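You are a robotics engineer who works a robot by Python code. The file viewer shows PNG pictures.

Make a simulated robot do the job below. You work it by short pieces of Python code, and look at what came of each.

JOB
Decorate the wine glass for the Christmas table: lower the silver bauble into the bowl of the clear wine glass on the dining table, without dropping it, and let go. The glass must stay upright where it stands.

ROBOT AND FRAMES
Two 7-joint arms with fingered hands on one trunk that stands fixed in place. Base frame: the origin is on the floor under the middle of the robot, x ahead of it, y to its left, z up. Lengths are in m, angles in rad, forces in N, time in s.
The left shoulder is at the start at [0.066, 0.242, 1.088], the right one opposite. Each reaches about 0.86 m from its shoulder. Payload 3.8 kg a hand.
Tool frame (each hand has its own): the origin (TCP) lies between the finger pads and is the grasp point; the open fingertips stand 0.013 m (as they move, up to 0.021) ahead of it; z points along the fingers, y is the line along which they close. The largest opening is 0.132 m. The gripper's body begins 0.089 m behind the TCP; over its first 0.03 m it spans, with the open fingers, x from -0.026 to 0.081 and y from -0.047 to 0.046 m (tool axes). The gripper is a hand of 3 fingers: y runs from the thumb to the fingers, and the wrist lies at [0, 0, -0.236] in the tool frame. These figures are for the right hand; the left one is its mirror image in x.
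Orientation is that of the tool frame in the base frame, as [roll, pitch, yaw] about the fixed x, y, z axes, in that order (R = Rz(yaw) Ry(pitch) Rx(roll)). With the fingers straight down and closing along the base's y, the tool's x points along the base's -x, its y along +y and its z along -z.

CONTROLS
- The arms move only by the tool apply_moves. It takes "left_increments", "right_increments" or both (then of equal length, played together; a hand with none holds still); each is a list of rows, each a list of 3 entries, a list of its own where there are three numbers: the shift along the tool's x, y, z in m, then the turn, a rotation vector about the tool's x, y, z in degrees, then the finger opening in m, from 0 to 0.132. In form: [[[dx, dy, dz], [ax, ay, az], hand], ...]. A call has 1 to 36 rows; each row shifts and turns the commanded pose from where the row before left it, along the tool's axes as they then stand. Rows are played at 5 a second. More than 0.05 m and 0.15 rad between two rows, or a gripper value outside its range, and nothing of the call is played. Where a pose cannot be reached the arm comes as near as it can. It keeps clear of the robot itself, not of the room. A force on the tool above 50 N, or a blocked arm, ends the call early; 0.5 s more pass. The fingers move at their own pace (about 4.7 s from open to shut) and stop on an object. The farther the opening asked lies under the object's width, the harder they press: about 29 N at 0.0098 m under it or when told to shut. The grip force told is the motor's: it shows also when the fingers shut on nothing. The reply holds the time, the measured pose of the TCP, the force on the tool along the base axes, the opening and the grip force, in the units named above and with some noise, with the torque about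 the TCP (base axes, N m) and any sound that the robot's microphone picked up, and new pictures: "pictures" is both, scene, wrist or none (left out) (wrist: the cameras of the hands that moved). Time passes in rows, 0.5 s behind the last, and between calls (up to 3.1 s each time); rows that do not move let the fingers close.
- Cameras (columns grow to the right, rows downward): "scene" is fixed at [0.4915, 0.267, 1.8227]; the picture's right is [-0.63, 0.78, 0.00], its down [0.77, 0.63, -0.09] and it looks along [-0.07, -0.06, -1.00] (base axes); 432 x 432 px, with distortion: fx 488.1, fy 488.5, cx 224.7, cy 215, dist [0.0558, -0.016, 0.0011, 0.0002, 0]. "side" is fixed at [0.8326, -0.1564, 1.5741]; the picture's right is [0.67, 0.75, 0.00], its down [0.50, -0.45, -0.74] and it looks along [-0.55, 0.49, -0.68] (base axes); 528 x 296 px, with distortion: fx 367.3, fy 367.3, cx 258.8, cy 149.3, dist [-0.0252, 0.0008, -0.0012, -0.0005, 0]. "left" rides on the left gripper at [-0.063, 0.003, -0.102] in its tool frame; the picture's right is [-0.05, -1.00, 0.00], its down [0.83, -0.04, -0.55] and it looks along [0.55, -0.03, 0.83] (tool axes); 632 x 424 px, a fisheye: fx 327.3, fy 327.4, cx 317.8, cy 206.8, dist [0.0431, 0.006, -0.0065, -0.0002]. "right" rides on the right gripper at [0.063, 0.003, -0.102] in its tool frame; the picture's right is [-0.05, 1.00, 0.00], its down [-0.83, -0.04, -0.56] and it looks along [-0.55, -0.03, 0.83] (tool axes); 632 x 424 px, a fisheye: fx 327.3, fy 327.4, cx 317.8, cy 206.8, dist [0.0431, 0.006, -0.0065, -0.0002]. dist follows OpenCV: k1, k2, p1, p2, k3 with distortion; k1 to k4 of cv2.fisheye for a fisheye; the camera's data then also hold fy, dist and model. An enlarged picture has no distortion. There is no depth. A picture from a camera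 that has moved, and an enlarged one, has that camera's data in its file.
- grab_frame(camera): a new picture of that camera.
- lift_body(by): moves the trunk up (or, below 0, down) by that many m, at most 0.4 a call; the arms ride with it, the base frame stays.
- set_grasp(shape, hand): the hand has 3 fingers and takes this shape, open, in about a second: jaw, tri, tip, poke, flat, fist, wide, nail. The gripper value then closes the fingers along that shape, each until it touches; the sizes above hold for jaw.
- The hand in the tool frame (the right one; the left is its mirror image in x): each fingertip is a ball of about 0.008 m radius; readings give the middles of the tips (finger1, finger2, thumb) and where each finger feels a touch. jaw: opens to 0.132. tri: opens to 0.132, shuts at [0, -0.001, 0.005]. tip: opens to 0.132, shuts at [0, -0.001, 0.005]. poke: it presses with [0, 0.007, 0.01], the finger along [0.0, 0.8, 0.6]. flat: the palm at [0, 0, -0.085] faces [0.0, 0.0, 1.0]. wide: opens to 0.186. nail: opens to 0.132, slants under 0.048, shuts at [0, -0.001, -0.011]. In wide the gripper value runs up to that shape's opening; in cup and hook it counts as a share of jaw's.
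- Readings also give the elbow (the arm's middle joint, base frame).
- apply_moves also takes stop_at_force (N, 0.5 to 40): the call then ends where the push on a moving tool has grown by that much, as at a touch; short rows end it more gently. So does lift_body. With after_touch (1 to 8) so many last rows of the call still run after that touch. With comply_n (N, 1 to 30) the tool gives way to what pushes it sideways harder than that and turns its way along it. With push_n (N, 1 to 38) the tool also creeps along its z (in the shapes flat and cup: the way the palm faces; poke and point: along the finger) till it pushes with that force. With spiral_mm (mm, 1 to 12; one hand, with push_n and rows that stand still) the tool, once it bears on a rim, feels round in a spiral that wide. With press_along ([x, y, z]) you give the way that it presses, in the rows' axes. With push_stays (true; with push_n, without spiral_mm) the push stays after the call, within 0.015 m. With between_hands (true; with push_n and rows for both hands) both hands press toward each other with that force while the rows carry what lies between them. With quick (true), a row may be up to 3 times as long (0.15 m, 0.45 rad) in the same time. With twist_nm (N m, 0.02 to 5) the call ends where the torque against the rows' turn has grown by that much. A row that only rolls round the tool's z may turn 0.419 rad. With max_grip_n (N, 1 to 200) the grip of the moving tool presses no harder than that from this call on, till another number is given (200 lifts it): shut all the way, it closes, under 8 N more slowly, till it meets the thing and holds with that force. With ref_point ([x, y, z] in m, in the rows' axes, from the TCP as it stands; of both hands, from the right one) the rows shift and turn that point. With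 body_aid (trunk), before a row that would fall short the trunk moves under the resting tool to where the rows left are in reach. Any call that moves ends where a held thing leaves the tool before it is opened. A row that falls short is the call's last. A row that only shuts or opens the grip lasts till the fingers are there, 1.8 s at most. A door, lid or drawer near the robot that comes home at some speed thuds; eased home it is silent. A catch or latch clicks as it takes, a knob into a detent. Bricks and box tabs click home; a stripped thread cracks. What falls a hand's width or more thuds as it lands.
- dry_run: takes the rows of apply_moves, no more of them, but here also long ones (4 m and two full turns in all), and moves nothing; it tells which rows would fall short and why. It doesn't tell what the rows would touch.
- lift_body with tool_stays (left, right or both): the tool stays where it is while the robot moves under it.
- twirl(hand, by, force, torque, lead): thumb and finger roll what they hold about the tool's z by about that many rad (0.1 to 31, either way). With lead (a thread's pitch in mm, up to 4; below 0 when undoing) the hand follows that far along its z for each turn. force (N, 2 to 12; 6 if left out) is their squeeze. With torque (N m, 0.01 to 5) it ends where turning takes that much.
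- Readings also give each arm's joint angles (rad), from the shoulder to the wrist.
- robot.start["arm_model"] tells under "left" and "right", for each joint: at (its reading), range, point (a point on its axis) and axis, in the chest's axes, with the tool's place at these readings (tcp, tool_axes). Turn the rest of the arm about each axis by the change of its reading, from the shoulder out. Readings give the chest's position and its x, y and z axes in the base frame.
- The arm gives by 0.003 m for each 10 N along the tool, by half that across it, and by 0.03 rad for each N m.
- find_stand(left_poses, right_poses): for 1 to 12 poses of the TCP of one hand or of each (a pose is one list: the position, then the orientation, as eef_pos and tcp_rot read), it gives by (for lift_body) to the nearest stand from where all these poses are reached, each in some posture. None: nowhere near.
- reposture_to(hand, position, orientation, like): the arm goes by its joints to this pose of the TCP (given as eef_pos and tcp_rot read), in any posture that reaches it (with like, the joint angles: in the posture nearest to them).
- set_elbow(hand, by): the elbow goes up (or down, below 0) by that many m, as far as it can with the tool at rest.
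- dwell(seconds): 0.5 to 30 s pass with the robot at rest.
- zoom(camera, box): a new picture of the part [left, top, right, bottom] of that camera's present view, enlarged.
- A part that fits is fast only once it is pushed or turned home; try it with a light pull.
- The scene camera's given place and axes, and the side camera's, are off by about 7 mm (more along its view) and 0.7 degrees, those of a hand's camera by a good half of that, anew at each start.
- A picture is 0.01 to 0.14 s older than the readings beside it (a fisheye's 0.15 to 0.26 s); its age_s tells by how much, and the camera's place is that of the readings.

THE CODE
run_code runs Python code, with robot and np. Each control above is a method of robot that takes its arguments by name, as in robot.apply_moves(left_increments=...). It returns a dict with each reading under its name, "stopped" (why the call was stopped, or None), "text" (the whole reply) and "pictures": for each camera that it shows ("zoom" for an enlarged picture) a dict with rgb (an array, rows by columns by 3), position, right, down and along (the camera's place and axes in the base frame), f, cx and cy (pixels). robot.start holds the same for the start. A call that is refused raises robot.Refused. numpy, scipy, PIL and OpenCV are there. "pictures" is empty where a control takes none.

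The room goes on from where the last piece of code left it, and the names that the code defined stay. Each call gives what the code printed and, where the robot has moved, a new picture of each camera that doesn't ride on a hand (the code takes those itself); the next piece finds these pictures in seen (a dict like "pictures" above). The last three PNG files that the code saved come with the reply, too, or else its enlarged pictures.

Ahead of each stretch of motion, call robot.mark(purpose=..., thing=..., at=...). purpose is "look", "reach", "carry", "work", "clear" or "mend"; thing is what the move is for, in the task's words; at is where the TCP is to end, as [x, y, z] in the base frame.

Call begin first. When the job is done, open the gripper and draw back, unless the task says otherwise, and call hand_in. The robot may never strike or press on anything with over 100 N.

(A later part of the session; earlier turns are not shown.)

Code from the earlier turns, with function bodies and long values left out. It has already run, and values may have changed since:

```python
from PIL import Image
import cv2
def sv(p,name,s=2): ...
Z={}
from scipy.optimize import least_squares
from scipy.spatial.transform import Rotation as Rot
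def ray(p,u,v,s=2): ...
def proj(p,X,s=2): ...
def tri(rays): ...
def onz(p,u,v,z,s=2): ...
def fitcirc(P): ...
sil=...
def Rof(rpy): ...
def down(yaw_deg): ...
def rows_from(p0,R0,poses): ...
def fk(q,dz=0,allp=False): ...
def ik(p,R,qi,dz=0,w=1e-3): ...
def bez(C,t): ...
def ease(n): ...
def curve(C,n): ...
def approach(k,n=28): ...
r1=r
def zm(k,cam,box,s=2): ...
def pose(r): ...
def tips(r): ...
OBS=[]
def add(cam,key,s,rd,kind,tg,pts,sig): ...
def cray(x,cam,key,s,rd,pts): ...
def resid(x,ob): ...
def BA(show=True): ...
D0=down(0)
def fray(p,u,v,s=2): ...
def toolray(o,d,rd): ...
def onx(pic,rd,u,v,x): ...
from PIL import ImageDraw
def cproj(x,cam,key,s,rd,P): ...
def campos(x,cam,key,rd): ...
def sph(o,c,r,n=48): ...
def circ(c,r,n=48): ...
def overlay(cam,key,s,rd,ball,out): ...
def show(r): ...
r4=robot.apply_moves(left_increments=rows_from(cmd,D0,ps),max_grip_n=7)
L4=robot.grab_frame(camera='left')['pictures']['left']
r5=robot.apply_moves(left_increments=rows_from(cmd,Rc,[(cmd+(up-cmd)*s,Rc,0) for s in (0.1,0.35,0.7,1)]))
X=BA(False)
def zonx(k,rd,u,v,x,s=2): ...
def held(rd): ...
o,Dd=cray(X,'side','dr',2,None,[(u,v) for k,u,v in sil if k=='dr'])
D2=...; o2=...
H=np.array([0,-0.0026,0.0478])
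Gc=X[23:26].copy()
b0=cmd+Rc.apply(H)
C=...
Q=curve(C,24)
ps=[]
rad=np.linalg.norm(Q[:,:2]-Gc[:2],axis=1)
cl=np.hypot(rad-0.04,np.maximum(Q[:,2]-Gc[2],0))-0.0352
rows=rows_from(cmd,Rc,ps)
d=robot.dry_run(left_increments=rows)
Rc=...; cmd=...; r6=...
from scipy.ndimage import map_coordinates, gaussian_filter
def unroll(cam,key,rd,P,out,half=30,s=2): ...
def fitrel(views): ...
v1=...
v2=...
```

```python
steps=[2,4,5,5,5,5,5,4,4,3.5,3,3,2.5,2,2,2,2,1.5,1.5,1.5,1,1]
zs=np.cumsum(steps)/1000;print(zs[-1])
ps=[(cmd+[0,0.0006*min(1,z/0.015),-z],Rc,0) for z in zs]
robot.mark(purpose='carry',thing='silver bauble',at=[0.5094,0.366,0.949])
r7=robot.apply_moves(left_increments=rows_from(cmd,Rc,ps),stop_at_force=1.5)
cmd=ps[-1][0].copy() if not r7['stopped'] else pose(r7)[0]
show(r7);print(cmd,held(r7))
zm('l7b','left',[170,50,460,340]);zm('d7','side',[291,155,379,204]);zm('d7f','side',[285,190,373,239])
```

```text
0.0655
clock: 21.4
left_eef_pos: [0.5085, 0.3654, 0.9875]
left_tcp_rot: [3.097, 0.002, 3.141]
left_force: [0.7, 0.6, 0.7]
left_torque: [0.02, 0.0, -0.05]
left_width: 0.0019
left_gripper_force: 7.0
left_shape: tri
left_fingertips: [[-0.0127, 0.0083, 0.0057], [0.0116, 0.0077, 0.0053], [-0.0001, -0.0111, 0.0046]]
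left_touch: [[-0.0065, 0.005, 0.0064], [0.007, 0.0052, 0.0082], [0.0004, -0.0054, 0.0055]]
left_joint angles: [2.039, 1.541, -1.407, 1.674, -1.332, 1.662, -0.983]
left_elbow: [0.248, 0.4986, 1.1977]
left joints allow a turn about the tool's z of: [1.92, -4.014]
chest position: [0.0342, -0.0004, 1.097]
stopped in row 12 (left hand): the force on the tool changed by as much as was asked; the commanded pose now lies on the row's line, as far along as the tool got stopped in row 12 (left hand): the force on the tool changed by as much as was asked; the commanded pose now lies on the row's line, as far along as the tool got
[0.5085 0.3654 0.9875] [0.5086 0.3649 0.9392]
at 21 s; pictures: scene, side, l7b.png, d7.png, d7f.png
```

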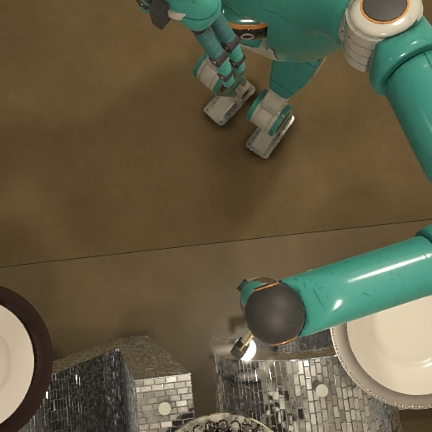

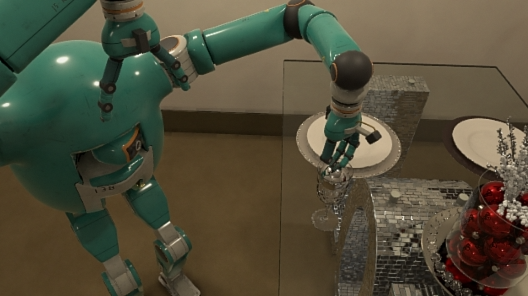

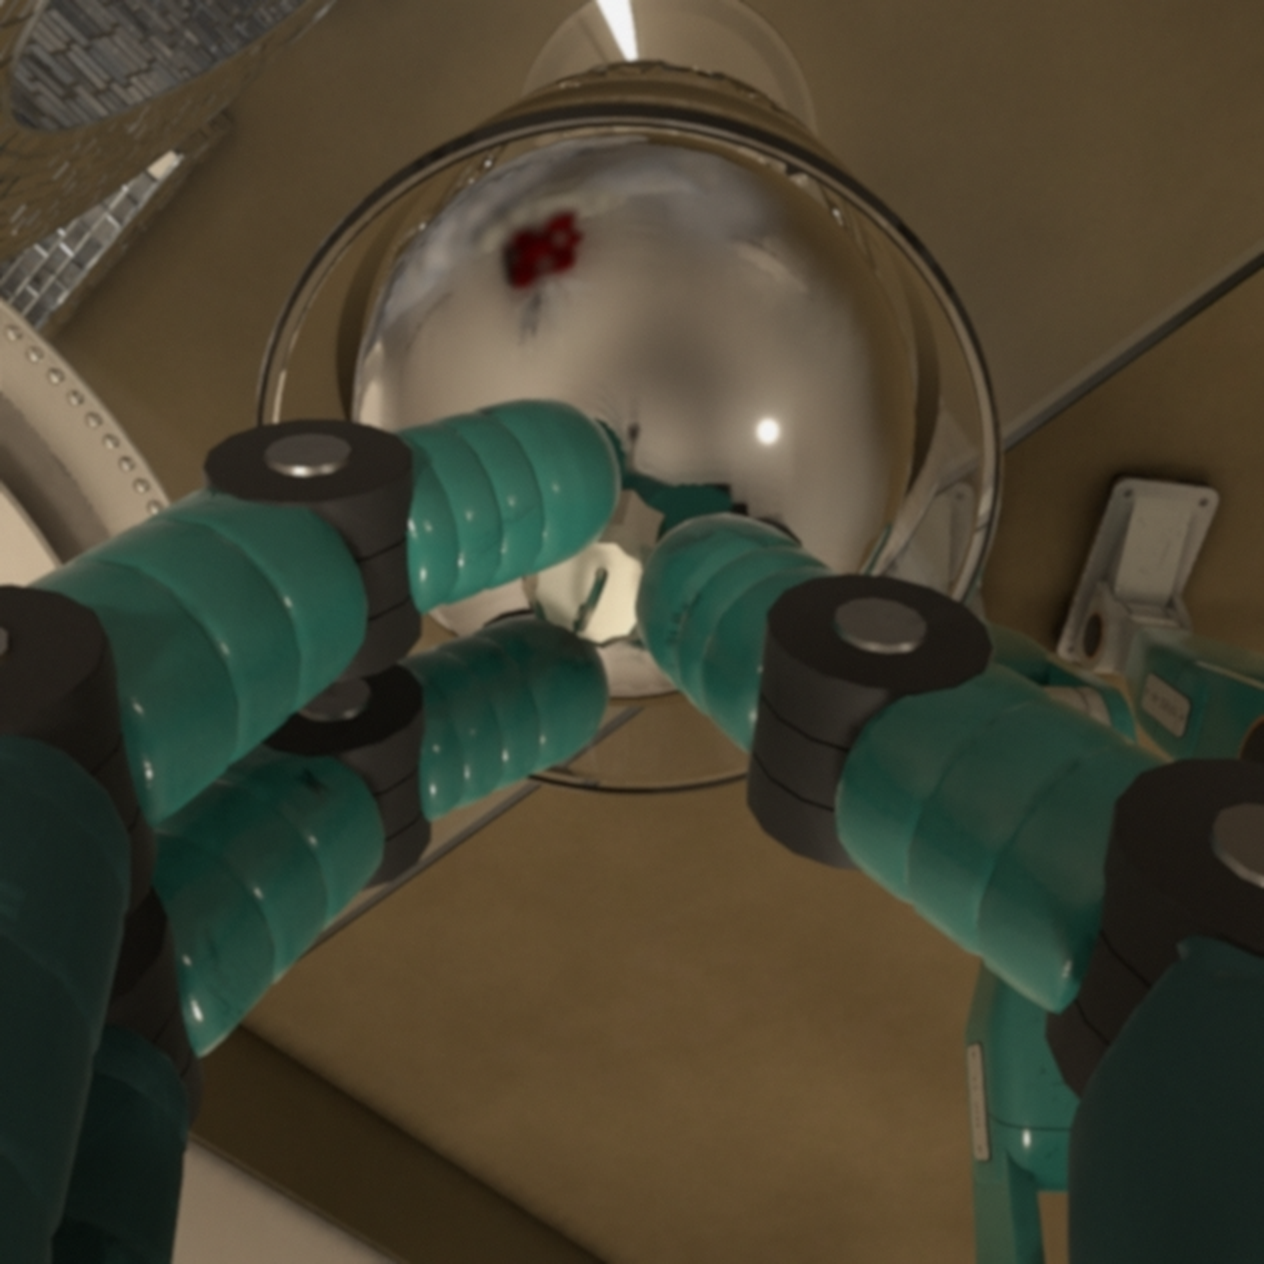

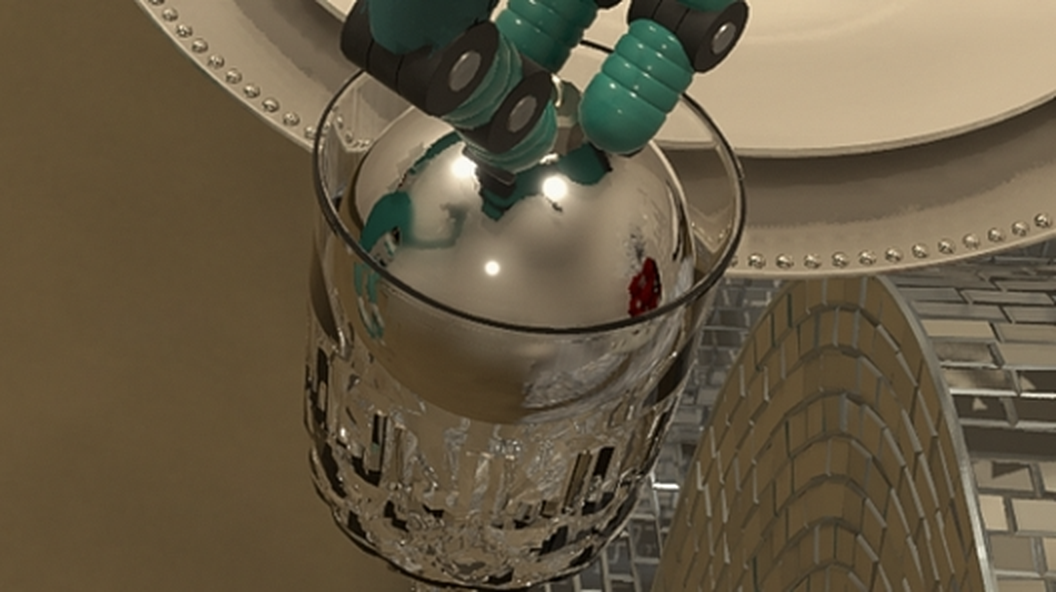

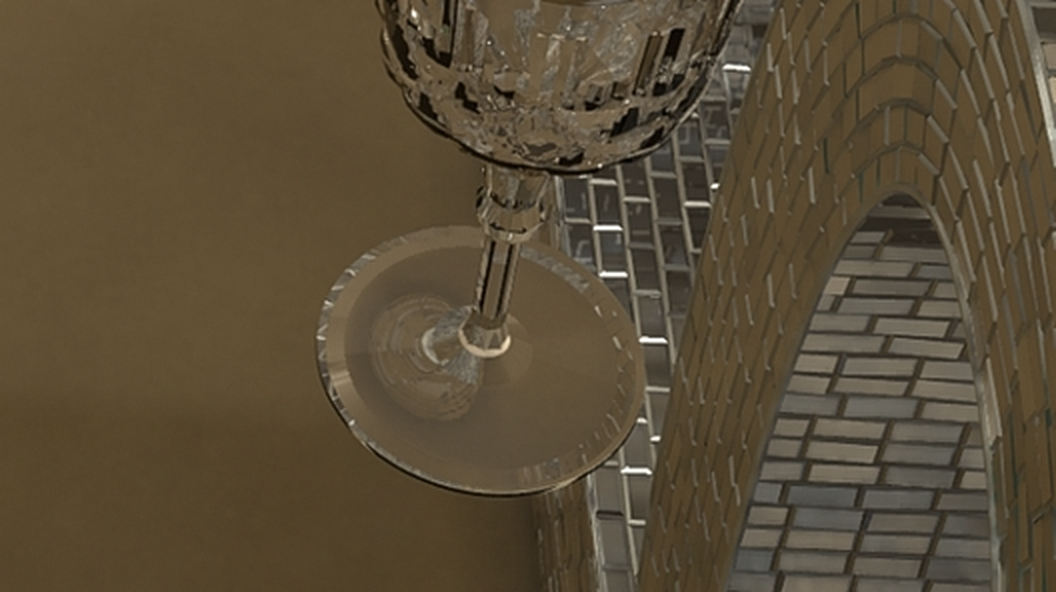

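```python
def shift(a,b,box):
    x0_,y0_,x1_,y1_=box
    A=cv2.cvtColor(np.array(Image.open(a+'.png').convert('RGB')),cv2.COLOR_RGB2GRAY).astype(np.float32)[y0_:y1_,x0_:x1_]
    Bm=cv2.cvtColor(np.array(Image.open(b+'.png').convert('RGB')),cv2.COLOR_RGB2GRAY).astype(np.float32)[y0_:y1_,x0_:x1_]
    W=np.eye(2,3,dtype=np.float32);cc,W=cv2.findTransformECC(A,Bm,W,cv2.MOTION_TRANSLATION,(3,200,1e-6),None,5)
    return W[:,2].round(2),round(cc,3)
print('bg',shift('df','d7f',(700,250,1000,550)),'stem foot',shift('df','d7f',(450,300,530,370)),'knop',shift('df','d7f',(470,180,550,250)),'foot left',shift('df','d7f',(305,260,430,490)))
print('bg',shift('dr','d7',(770,200,1040,500)),'rim left',shift('dr','d7',(305,160,340,240)),'rim right',shift('dr','d7',(710,160,760,260)),'bowl',shift('dr','d7',(295,440,400,585)))
v=('left','l7b',r7,[(630,137),(520,160),(430,228),(375,315),(353,410),(750,162),(840,230),(895,320),(915,420),(905,490),(630,698),(445,630)],[(620,103),(480,129),(360,203),(285,305),(257,410),(760,129),(880,200),(965,305),(1004,450),(985,570),(650,794),(560,787),(740,781)])
q7=fitrel([v])
im=Image.open('l7b.png').convert('RGB');dr=ImageDraw.Draw(im)
for P,c in((v[3],'red'),(v[4],'cyan')):
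    for u,w in P: dr.ellipse([u-1.5,w-1.5,u+1.5,w+1.5],fill=c)
im.save('o1.png')
zm('l7c','left',[215,60,410,255])
print('ball in hand',shift('l6c','l7c',(520,740,660,880)))
```

```text
bg (array([ 0.04, -0.  ], dtype=float32), 0.983) stem foot (array([-0.69, -0.3 ], dtype=float32), 0.976) knop (array([-0.73, -0.33], dtype=float32), 0.956) foot left (array([-0.39, -0.18], dtype=float32), 0.97)
bg (array([0.1, 0. ], dtype=float32), 0.984) rim left (array([-1.35, -0.16], dtype=float32), 0.954) rim right (array([-1.44, -0.49], dtype=float32), 0.952) bowl (array([-0.84, -0.19], dtype=float32), 0.98)
ball [0.509  0.3651 0.9404] off [-0.0004  0.    ] above rim -0.021780288619157817 rim z 0.9622134040563192 [-0.0053 -0.0008  0.0014]
[-0.6  0.3 -0.6  0.1  1.5 -0.1 -0.4  0.1  1.2  0.2 -4.7  0.2 -0.1 -0.2
  0.1  0.5  0.2 -0.6 -0.8 -0.3  0.3  1.2 -0.4  0.  -0.5 -1.8 -0.3  0.5]
ball in hand (array([-0.45,  0.43], dtype=float32), 0.992)
at 21 s; pictures: o1.png, l7c.png
```

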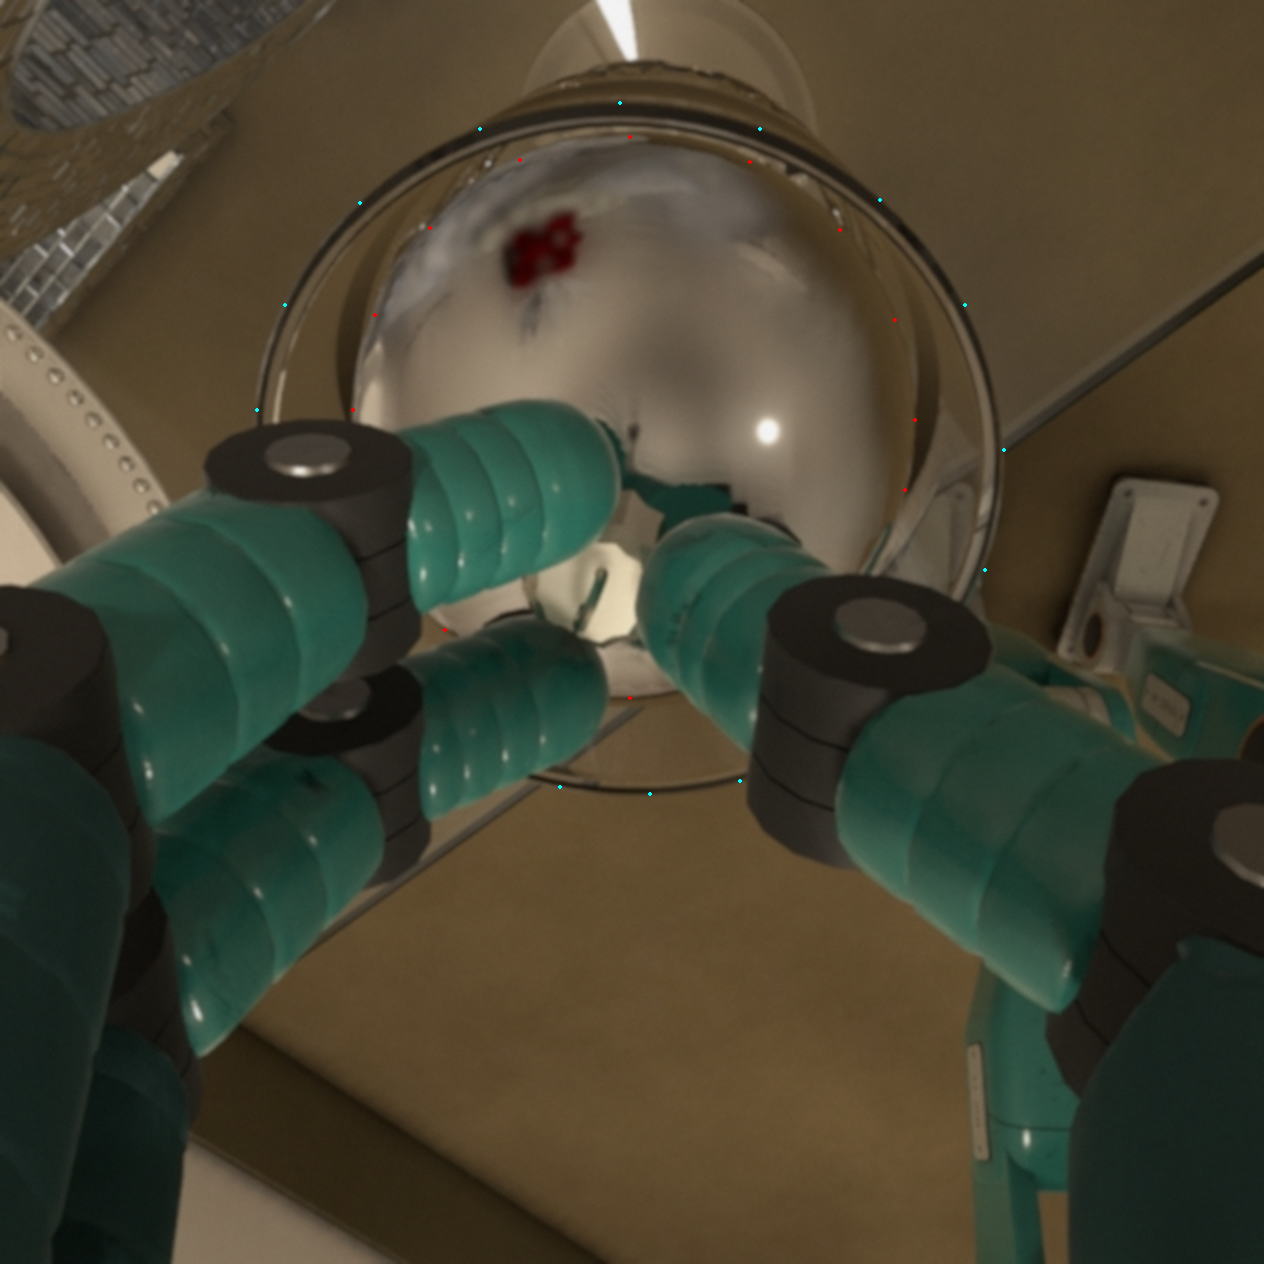

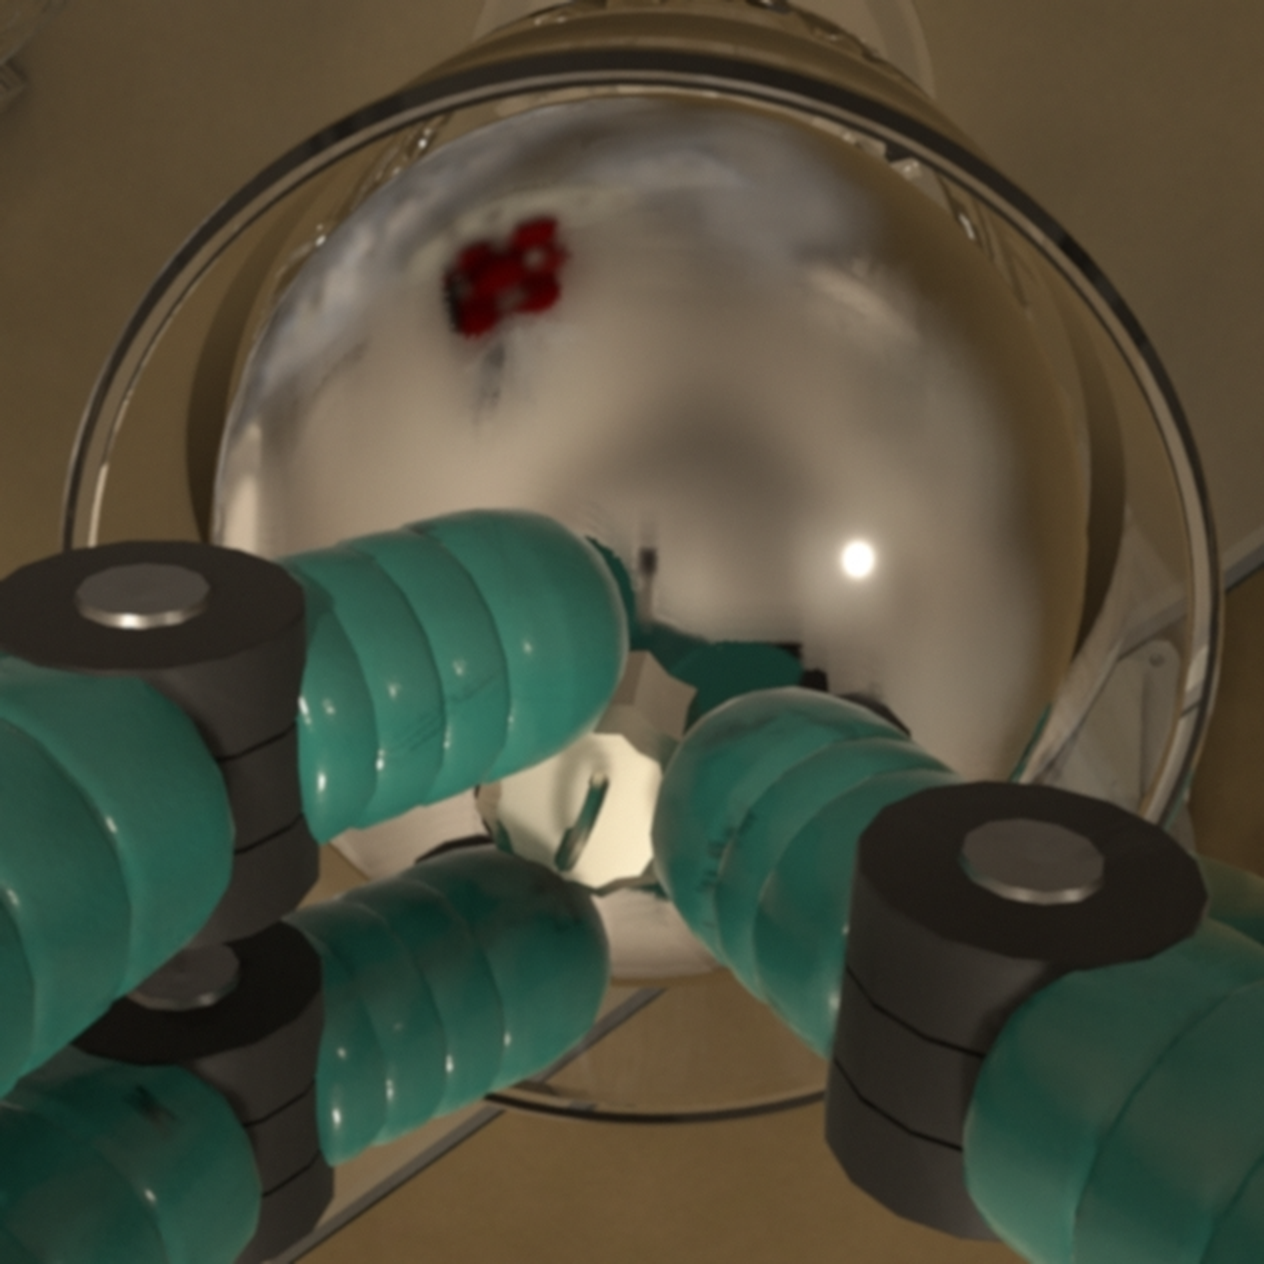

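```python
robot.mark(purpose='carry',thing='silver bauble',at=[0.509,0.3655,0.985])
ps=[(cmd+[0.0002*min(1,i/2),0.0001*min(1,i/2),-0.0005*i],Rc,0) for i in range(1,17)]
r8=robot.apply_moves(left_increments=rows_from(cmd,Rc,ps),stop_at_force=1.5)
cmd=ps[-1][0].copy() if not r8['stopped'] else pose(r8)[0]
show(r8);print(cmd,held(r8))
zm('l8c','left',[215,60,410,255]);zm('d8','side',[291,155,379,204]);zm('d8f','side',[285,190,373,239])
print('stem foot',shift('df','d8f',(450,300,530,370)),'knop',shift('df','d8f',(470,180,550,250)),'foot left',shift('df','d8f',(305,260,430,490)))
print('rim left',shift('dr','d8',(305,160,340,240)),'rim right',shift('dr','d8',(710,160,760,260)),'ball',shift('d7','d8',(420,220,600,300)),'finger',shift('d7','d8',(570,20,700,160)))
```

```text
clock: 22.6
left_eef_pos: [0.5086, 0.3653, 0.9875]
left_tcp_rot: [3.097, 0.002, 3.141]
left_force: [-0.2, 0.3, 0.2]
left_torque: [0.0, 0.0, 0.02]
left_width: 0.0019
left_gripper_force: 7.1
left_shape: tri
left_fingertips: [[-0.0117, 0.0075, 0.0058], [0.0116, 0.0077, 0.0053], [-0.0007, -0.0098, 0.0035]]
left_touch: [[-0.0061, 0.0064, 0.0076], [0.0069, 0.005, 0.0071], [-0.0006, -0.0031, 0.0048]]
left_joint angles: [2.039, 1.541, -1.407, 1.674, -1.332, 1.662, -0.981]
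left_elbow: [0.248, 0.4986, 1.1977]
left joints allow a turn about the tool's z of: [1.92, -4.014]
chest position: [0.0343, -0.0003, 1.0971]
stopped in row 4 (left hand): the force on the tool changed by as much as was asked; the commanded pose now lies on the row's line, as far along as the tool got stopped in row 4 (left hand): the force on the tool changed by as much as was asked; the commanded pose now lies on the row's line, as far along as the tool got
[0.5086 0.3653 0.9875] [0.5087 0.3648 0.9392]
stem foot (array([-1.37, -0.39], dtype=float32), 0.964) knop (array([-1.31, -0.35], dtype=float32), 0.955) foot left (array([-1.09, -0.35], dtype=float32), 0.975)
rim left (array([-1.45, -0.31], dtype=float32), 0.926) rim right (array([-1.57, -0.37], dtype=float32), 0.979) ball (array([-0.19,  0.05], dtype=float32), 0.995) finger (array([-0.04,  0.45], dtype=float32), 0.994)
at 23 s; pictures: scene, side, l8c.png, d8.png, d8f.png
```

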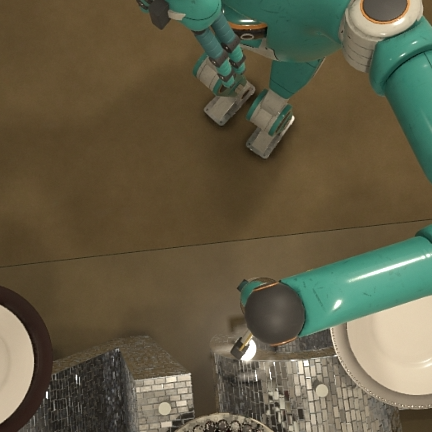

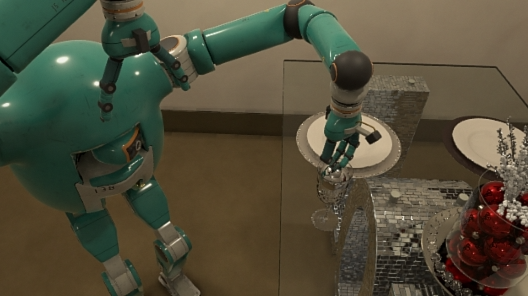

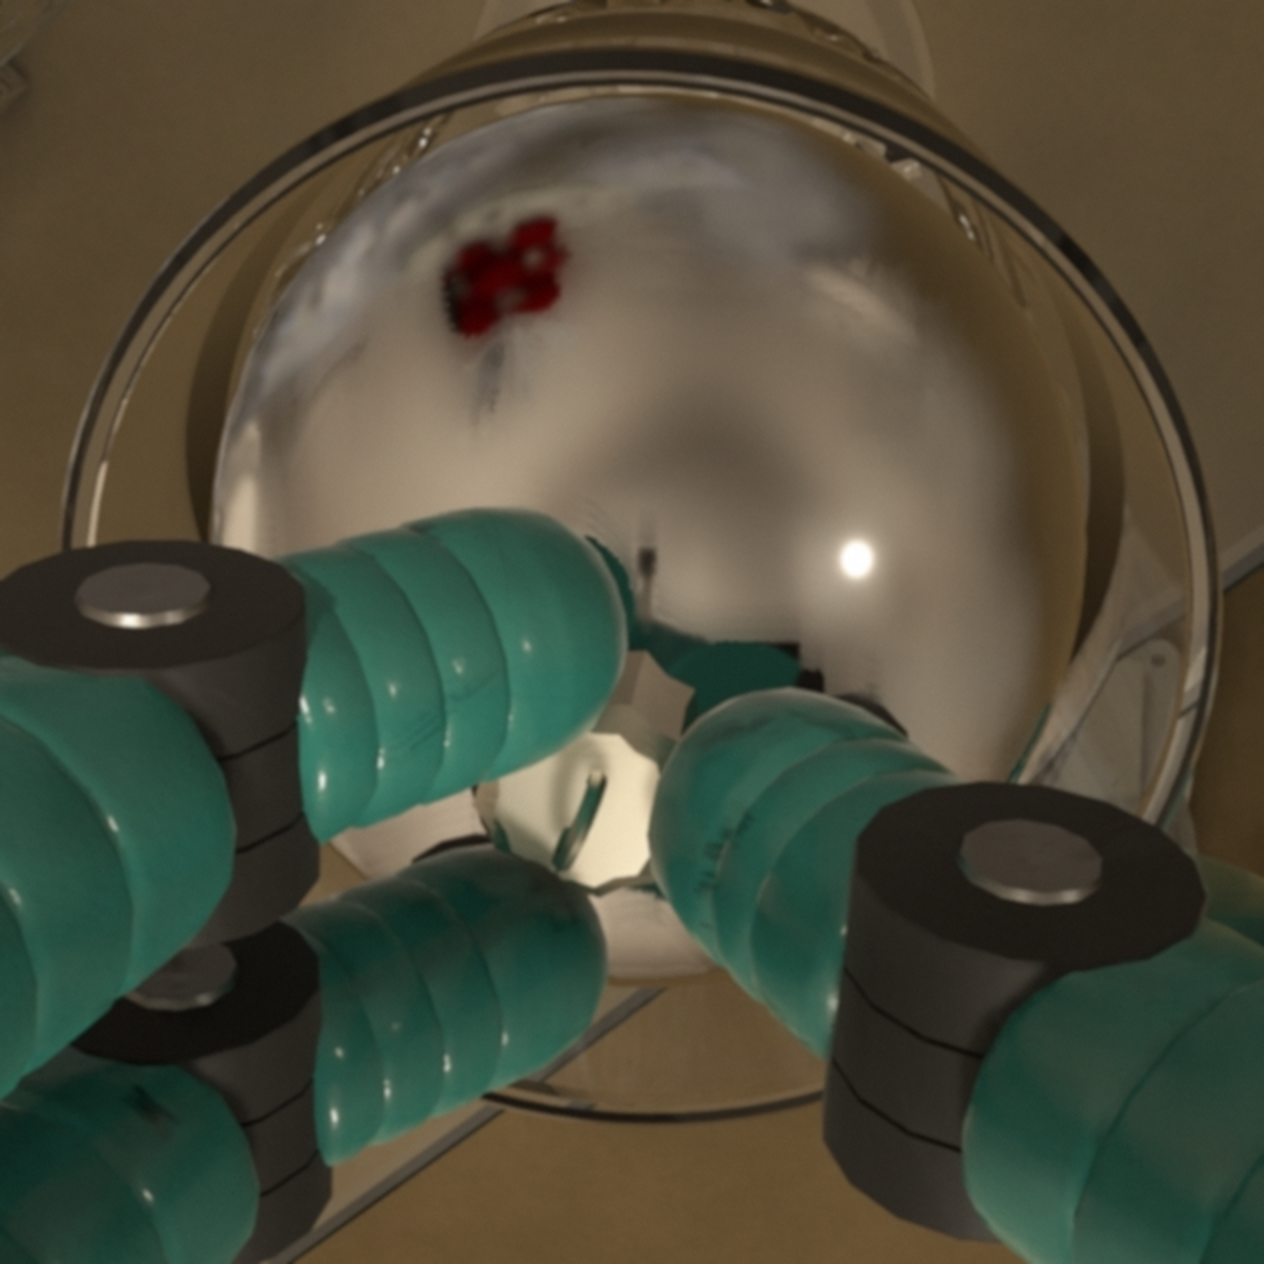

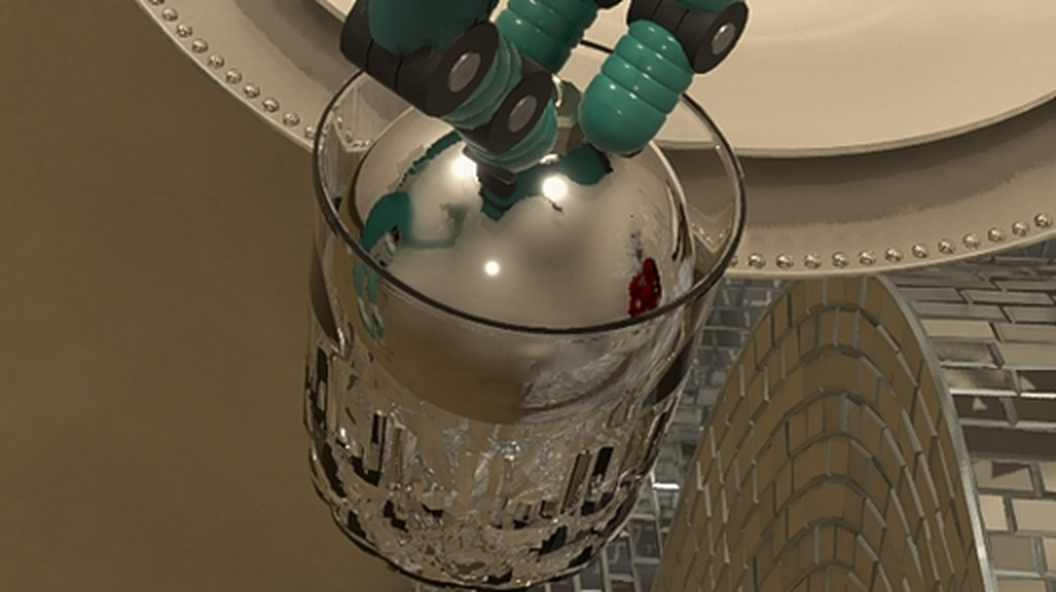

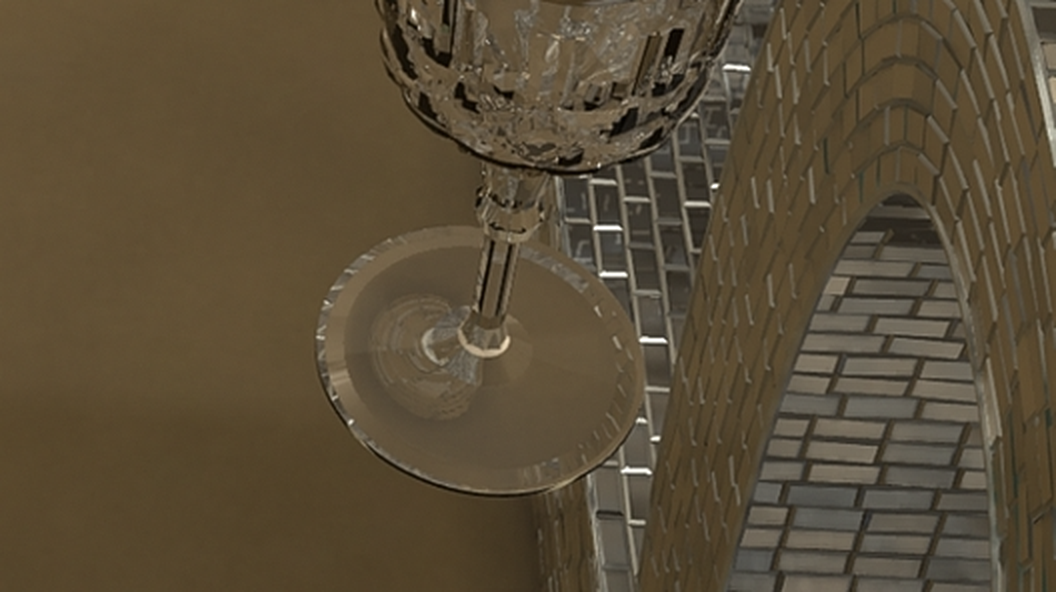

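```python
end=np.array([0.44,0.32,1.10])
Q=curve([cmd,cmd+[0,0,0.07],[0.49,0.355,1.10],end],14)
ps=[(cmd,Rc,0.007),(cmd,Rc,0.013),(cmd+[0,0,0.0005],Rc,0.018)]+[(x,Rc,min(0.132,0.018+0.0055*(i+1))) for i,x in enumerate(Q)]
rows=rows_from(cmd,Rc,ps)
d=robot.dry_run(left_increments=rows);print(d['text'])
if d['text'].startswith('every row'):
    robot.mark(purpose='clear',thing='silver bauble',at=list(map(float,end)))
    r9=robot.apply_moves(left_increments=rows);cmd=end.copy()
    show(r9)
    zm('d9','side',[291,155,379,204]);zm('d9f','side',[285,190,373,239]);zm('d9g','side',[245,140,425,241]);zm('s9','scene',[226,263,298,335],1)
    print('foot',shift('df','d9f',(450,300,530,370)),'rim',shift('dr','d9',(710,160,760,260)),'ball',shift('d8','d9',(420,220,600,300)))
```

```text
every row is in reach
left fingertips at the last pose, as now bent (base frame): [[0.453, 0.329, 1.095], [0.429, 0.329, 1.096], [0.441, 0.311, 1.096]]
clock: 27.3
left_eef_pos: [0.4409, 0.3212, 1.1009]
left_tcp_rot: [3.097, 0.003, 3.141]
left_force: [1.0, 0.5, 0.1]
left_torque: [-0.03, -0.01, 0.0]
left_width: 0.0927
left_gripper_force: 0.0
left_shape: tri
left_fingertips: [[-0.0114, 0.0546, 0.0063], [0.0122, 0.0549, 0.0057], [-0.0005, -0.0559, 0.0042]]
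left_joint angles: [2.232, 1.571, -1.25, 1.803, -1.161, 1.934, -0.764]
left_elbow: [0.2331, 0.4967, 1.228]
left joints allow a turn about the tool's z of: [2.269, -3.84]
chest position: [0.0343, -0.0003, 1.0971] None
foot (array([-1.36, -0.4 ], dtype=float32), 0.965) rim (array([-1.51, -0.35], dtype=float32), 0.98) ball (array([-0.  ,  0.16], dtype=float32), 0.973)
at 27 s; pictures: scene, side, d9f.png, d9g.png, s9.png
```

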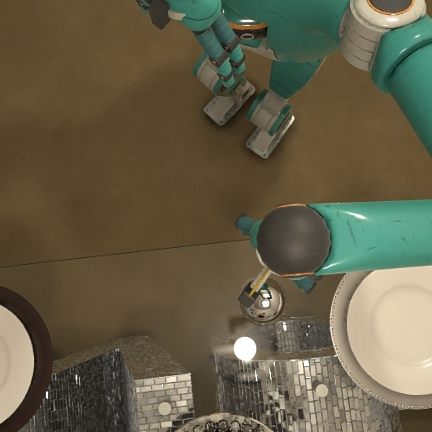

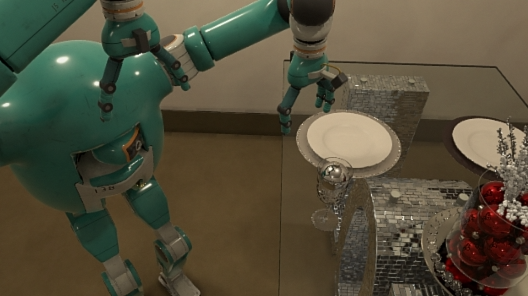

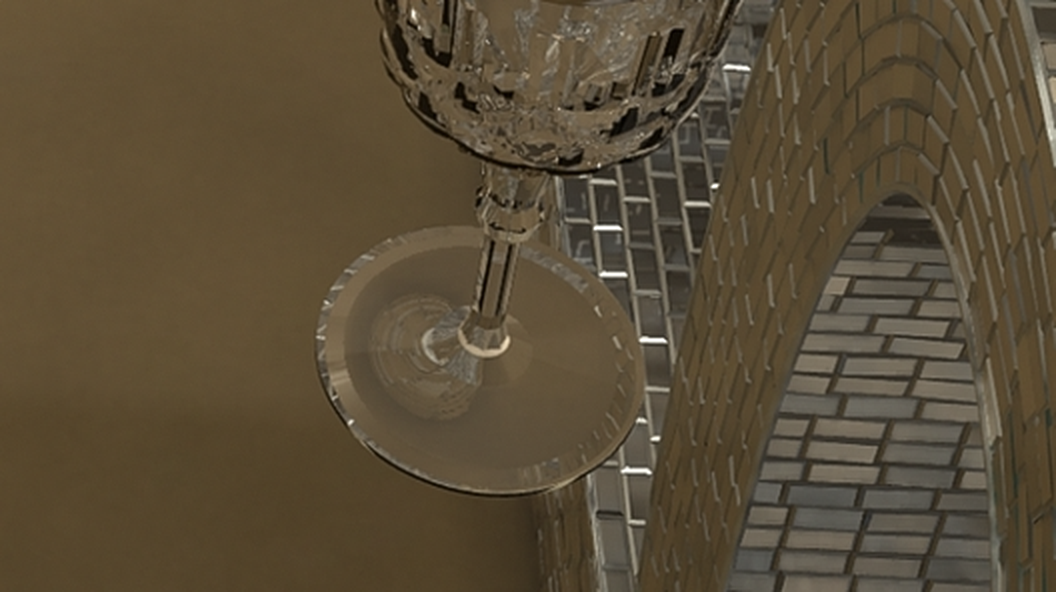

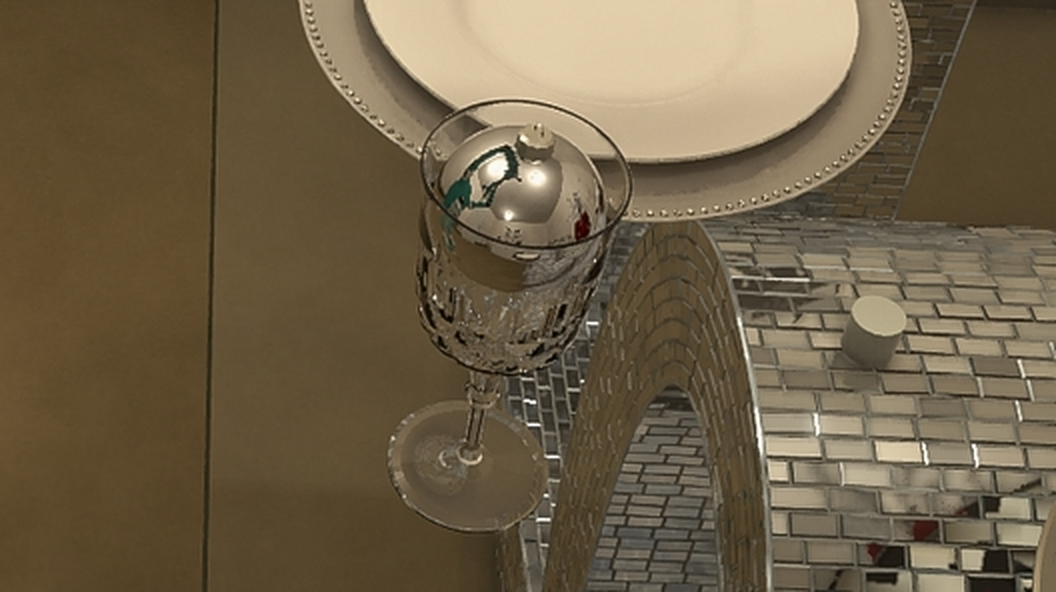

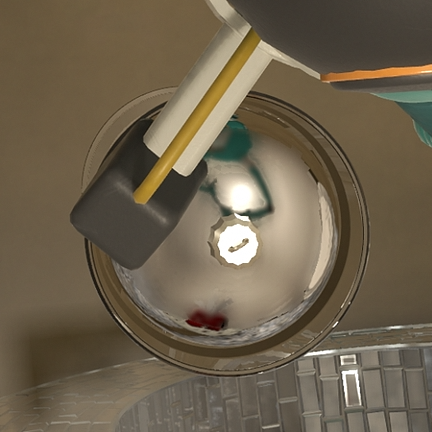

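Request:
hand_in()

```text
Handed in.
```

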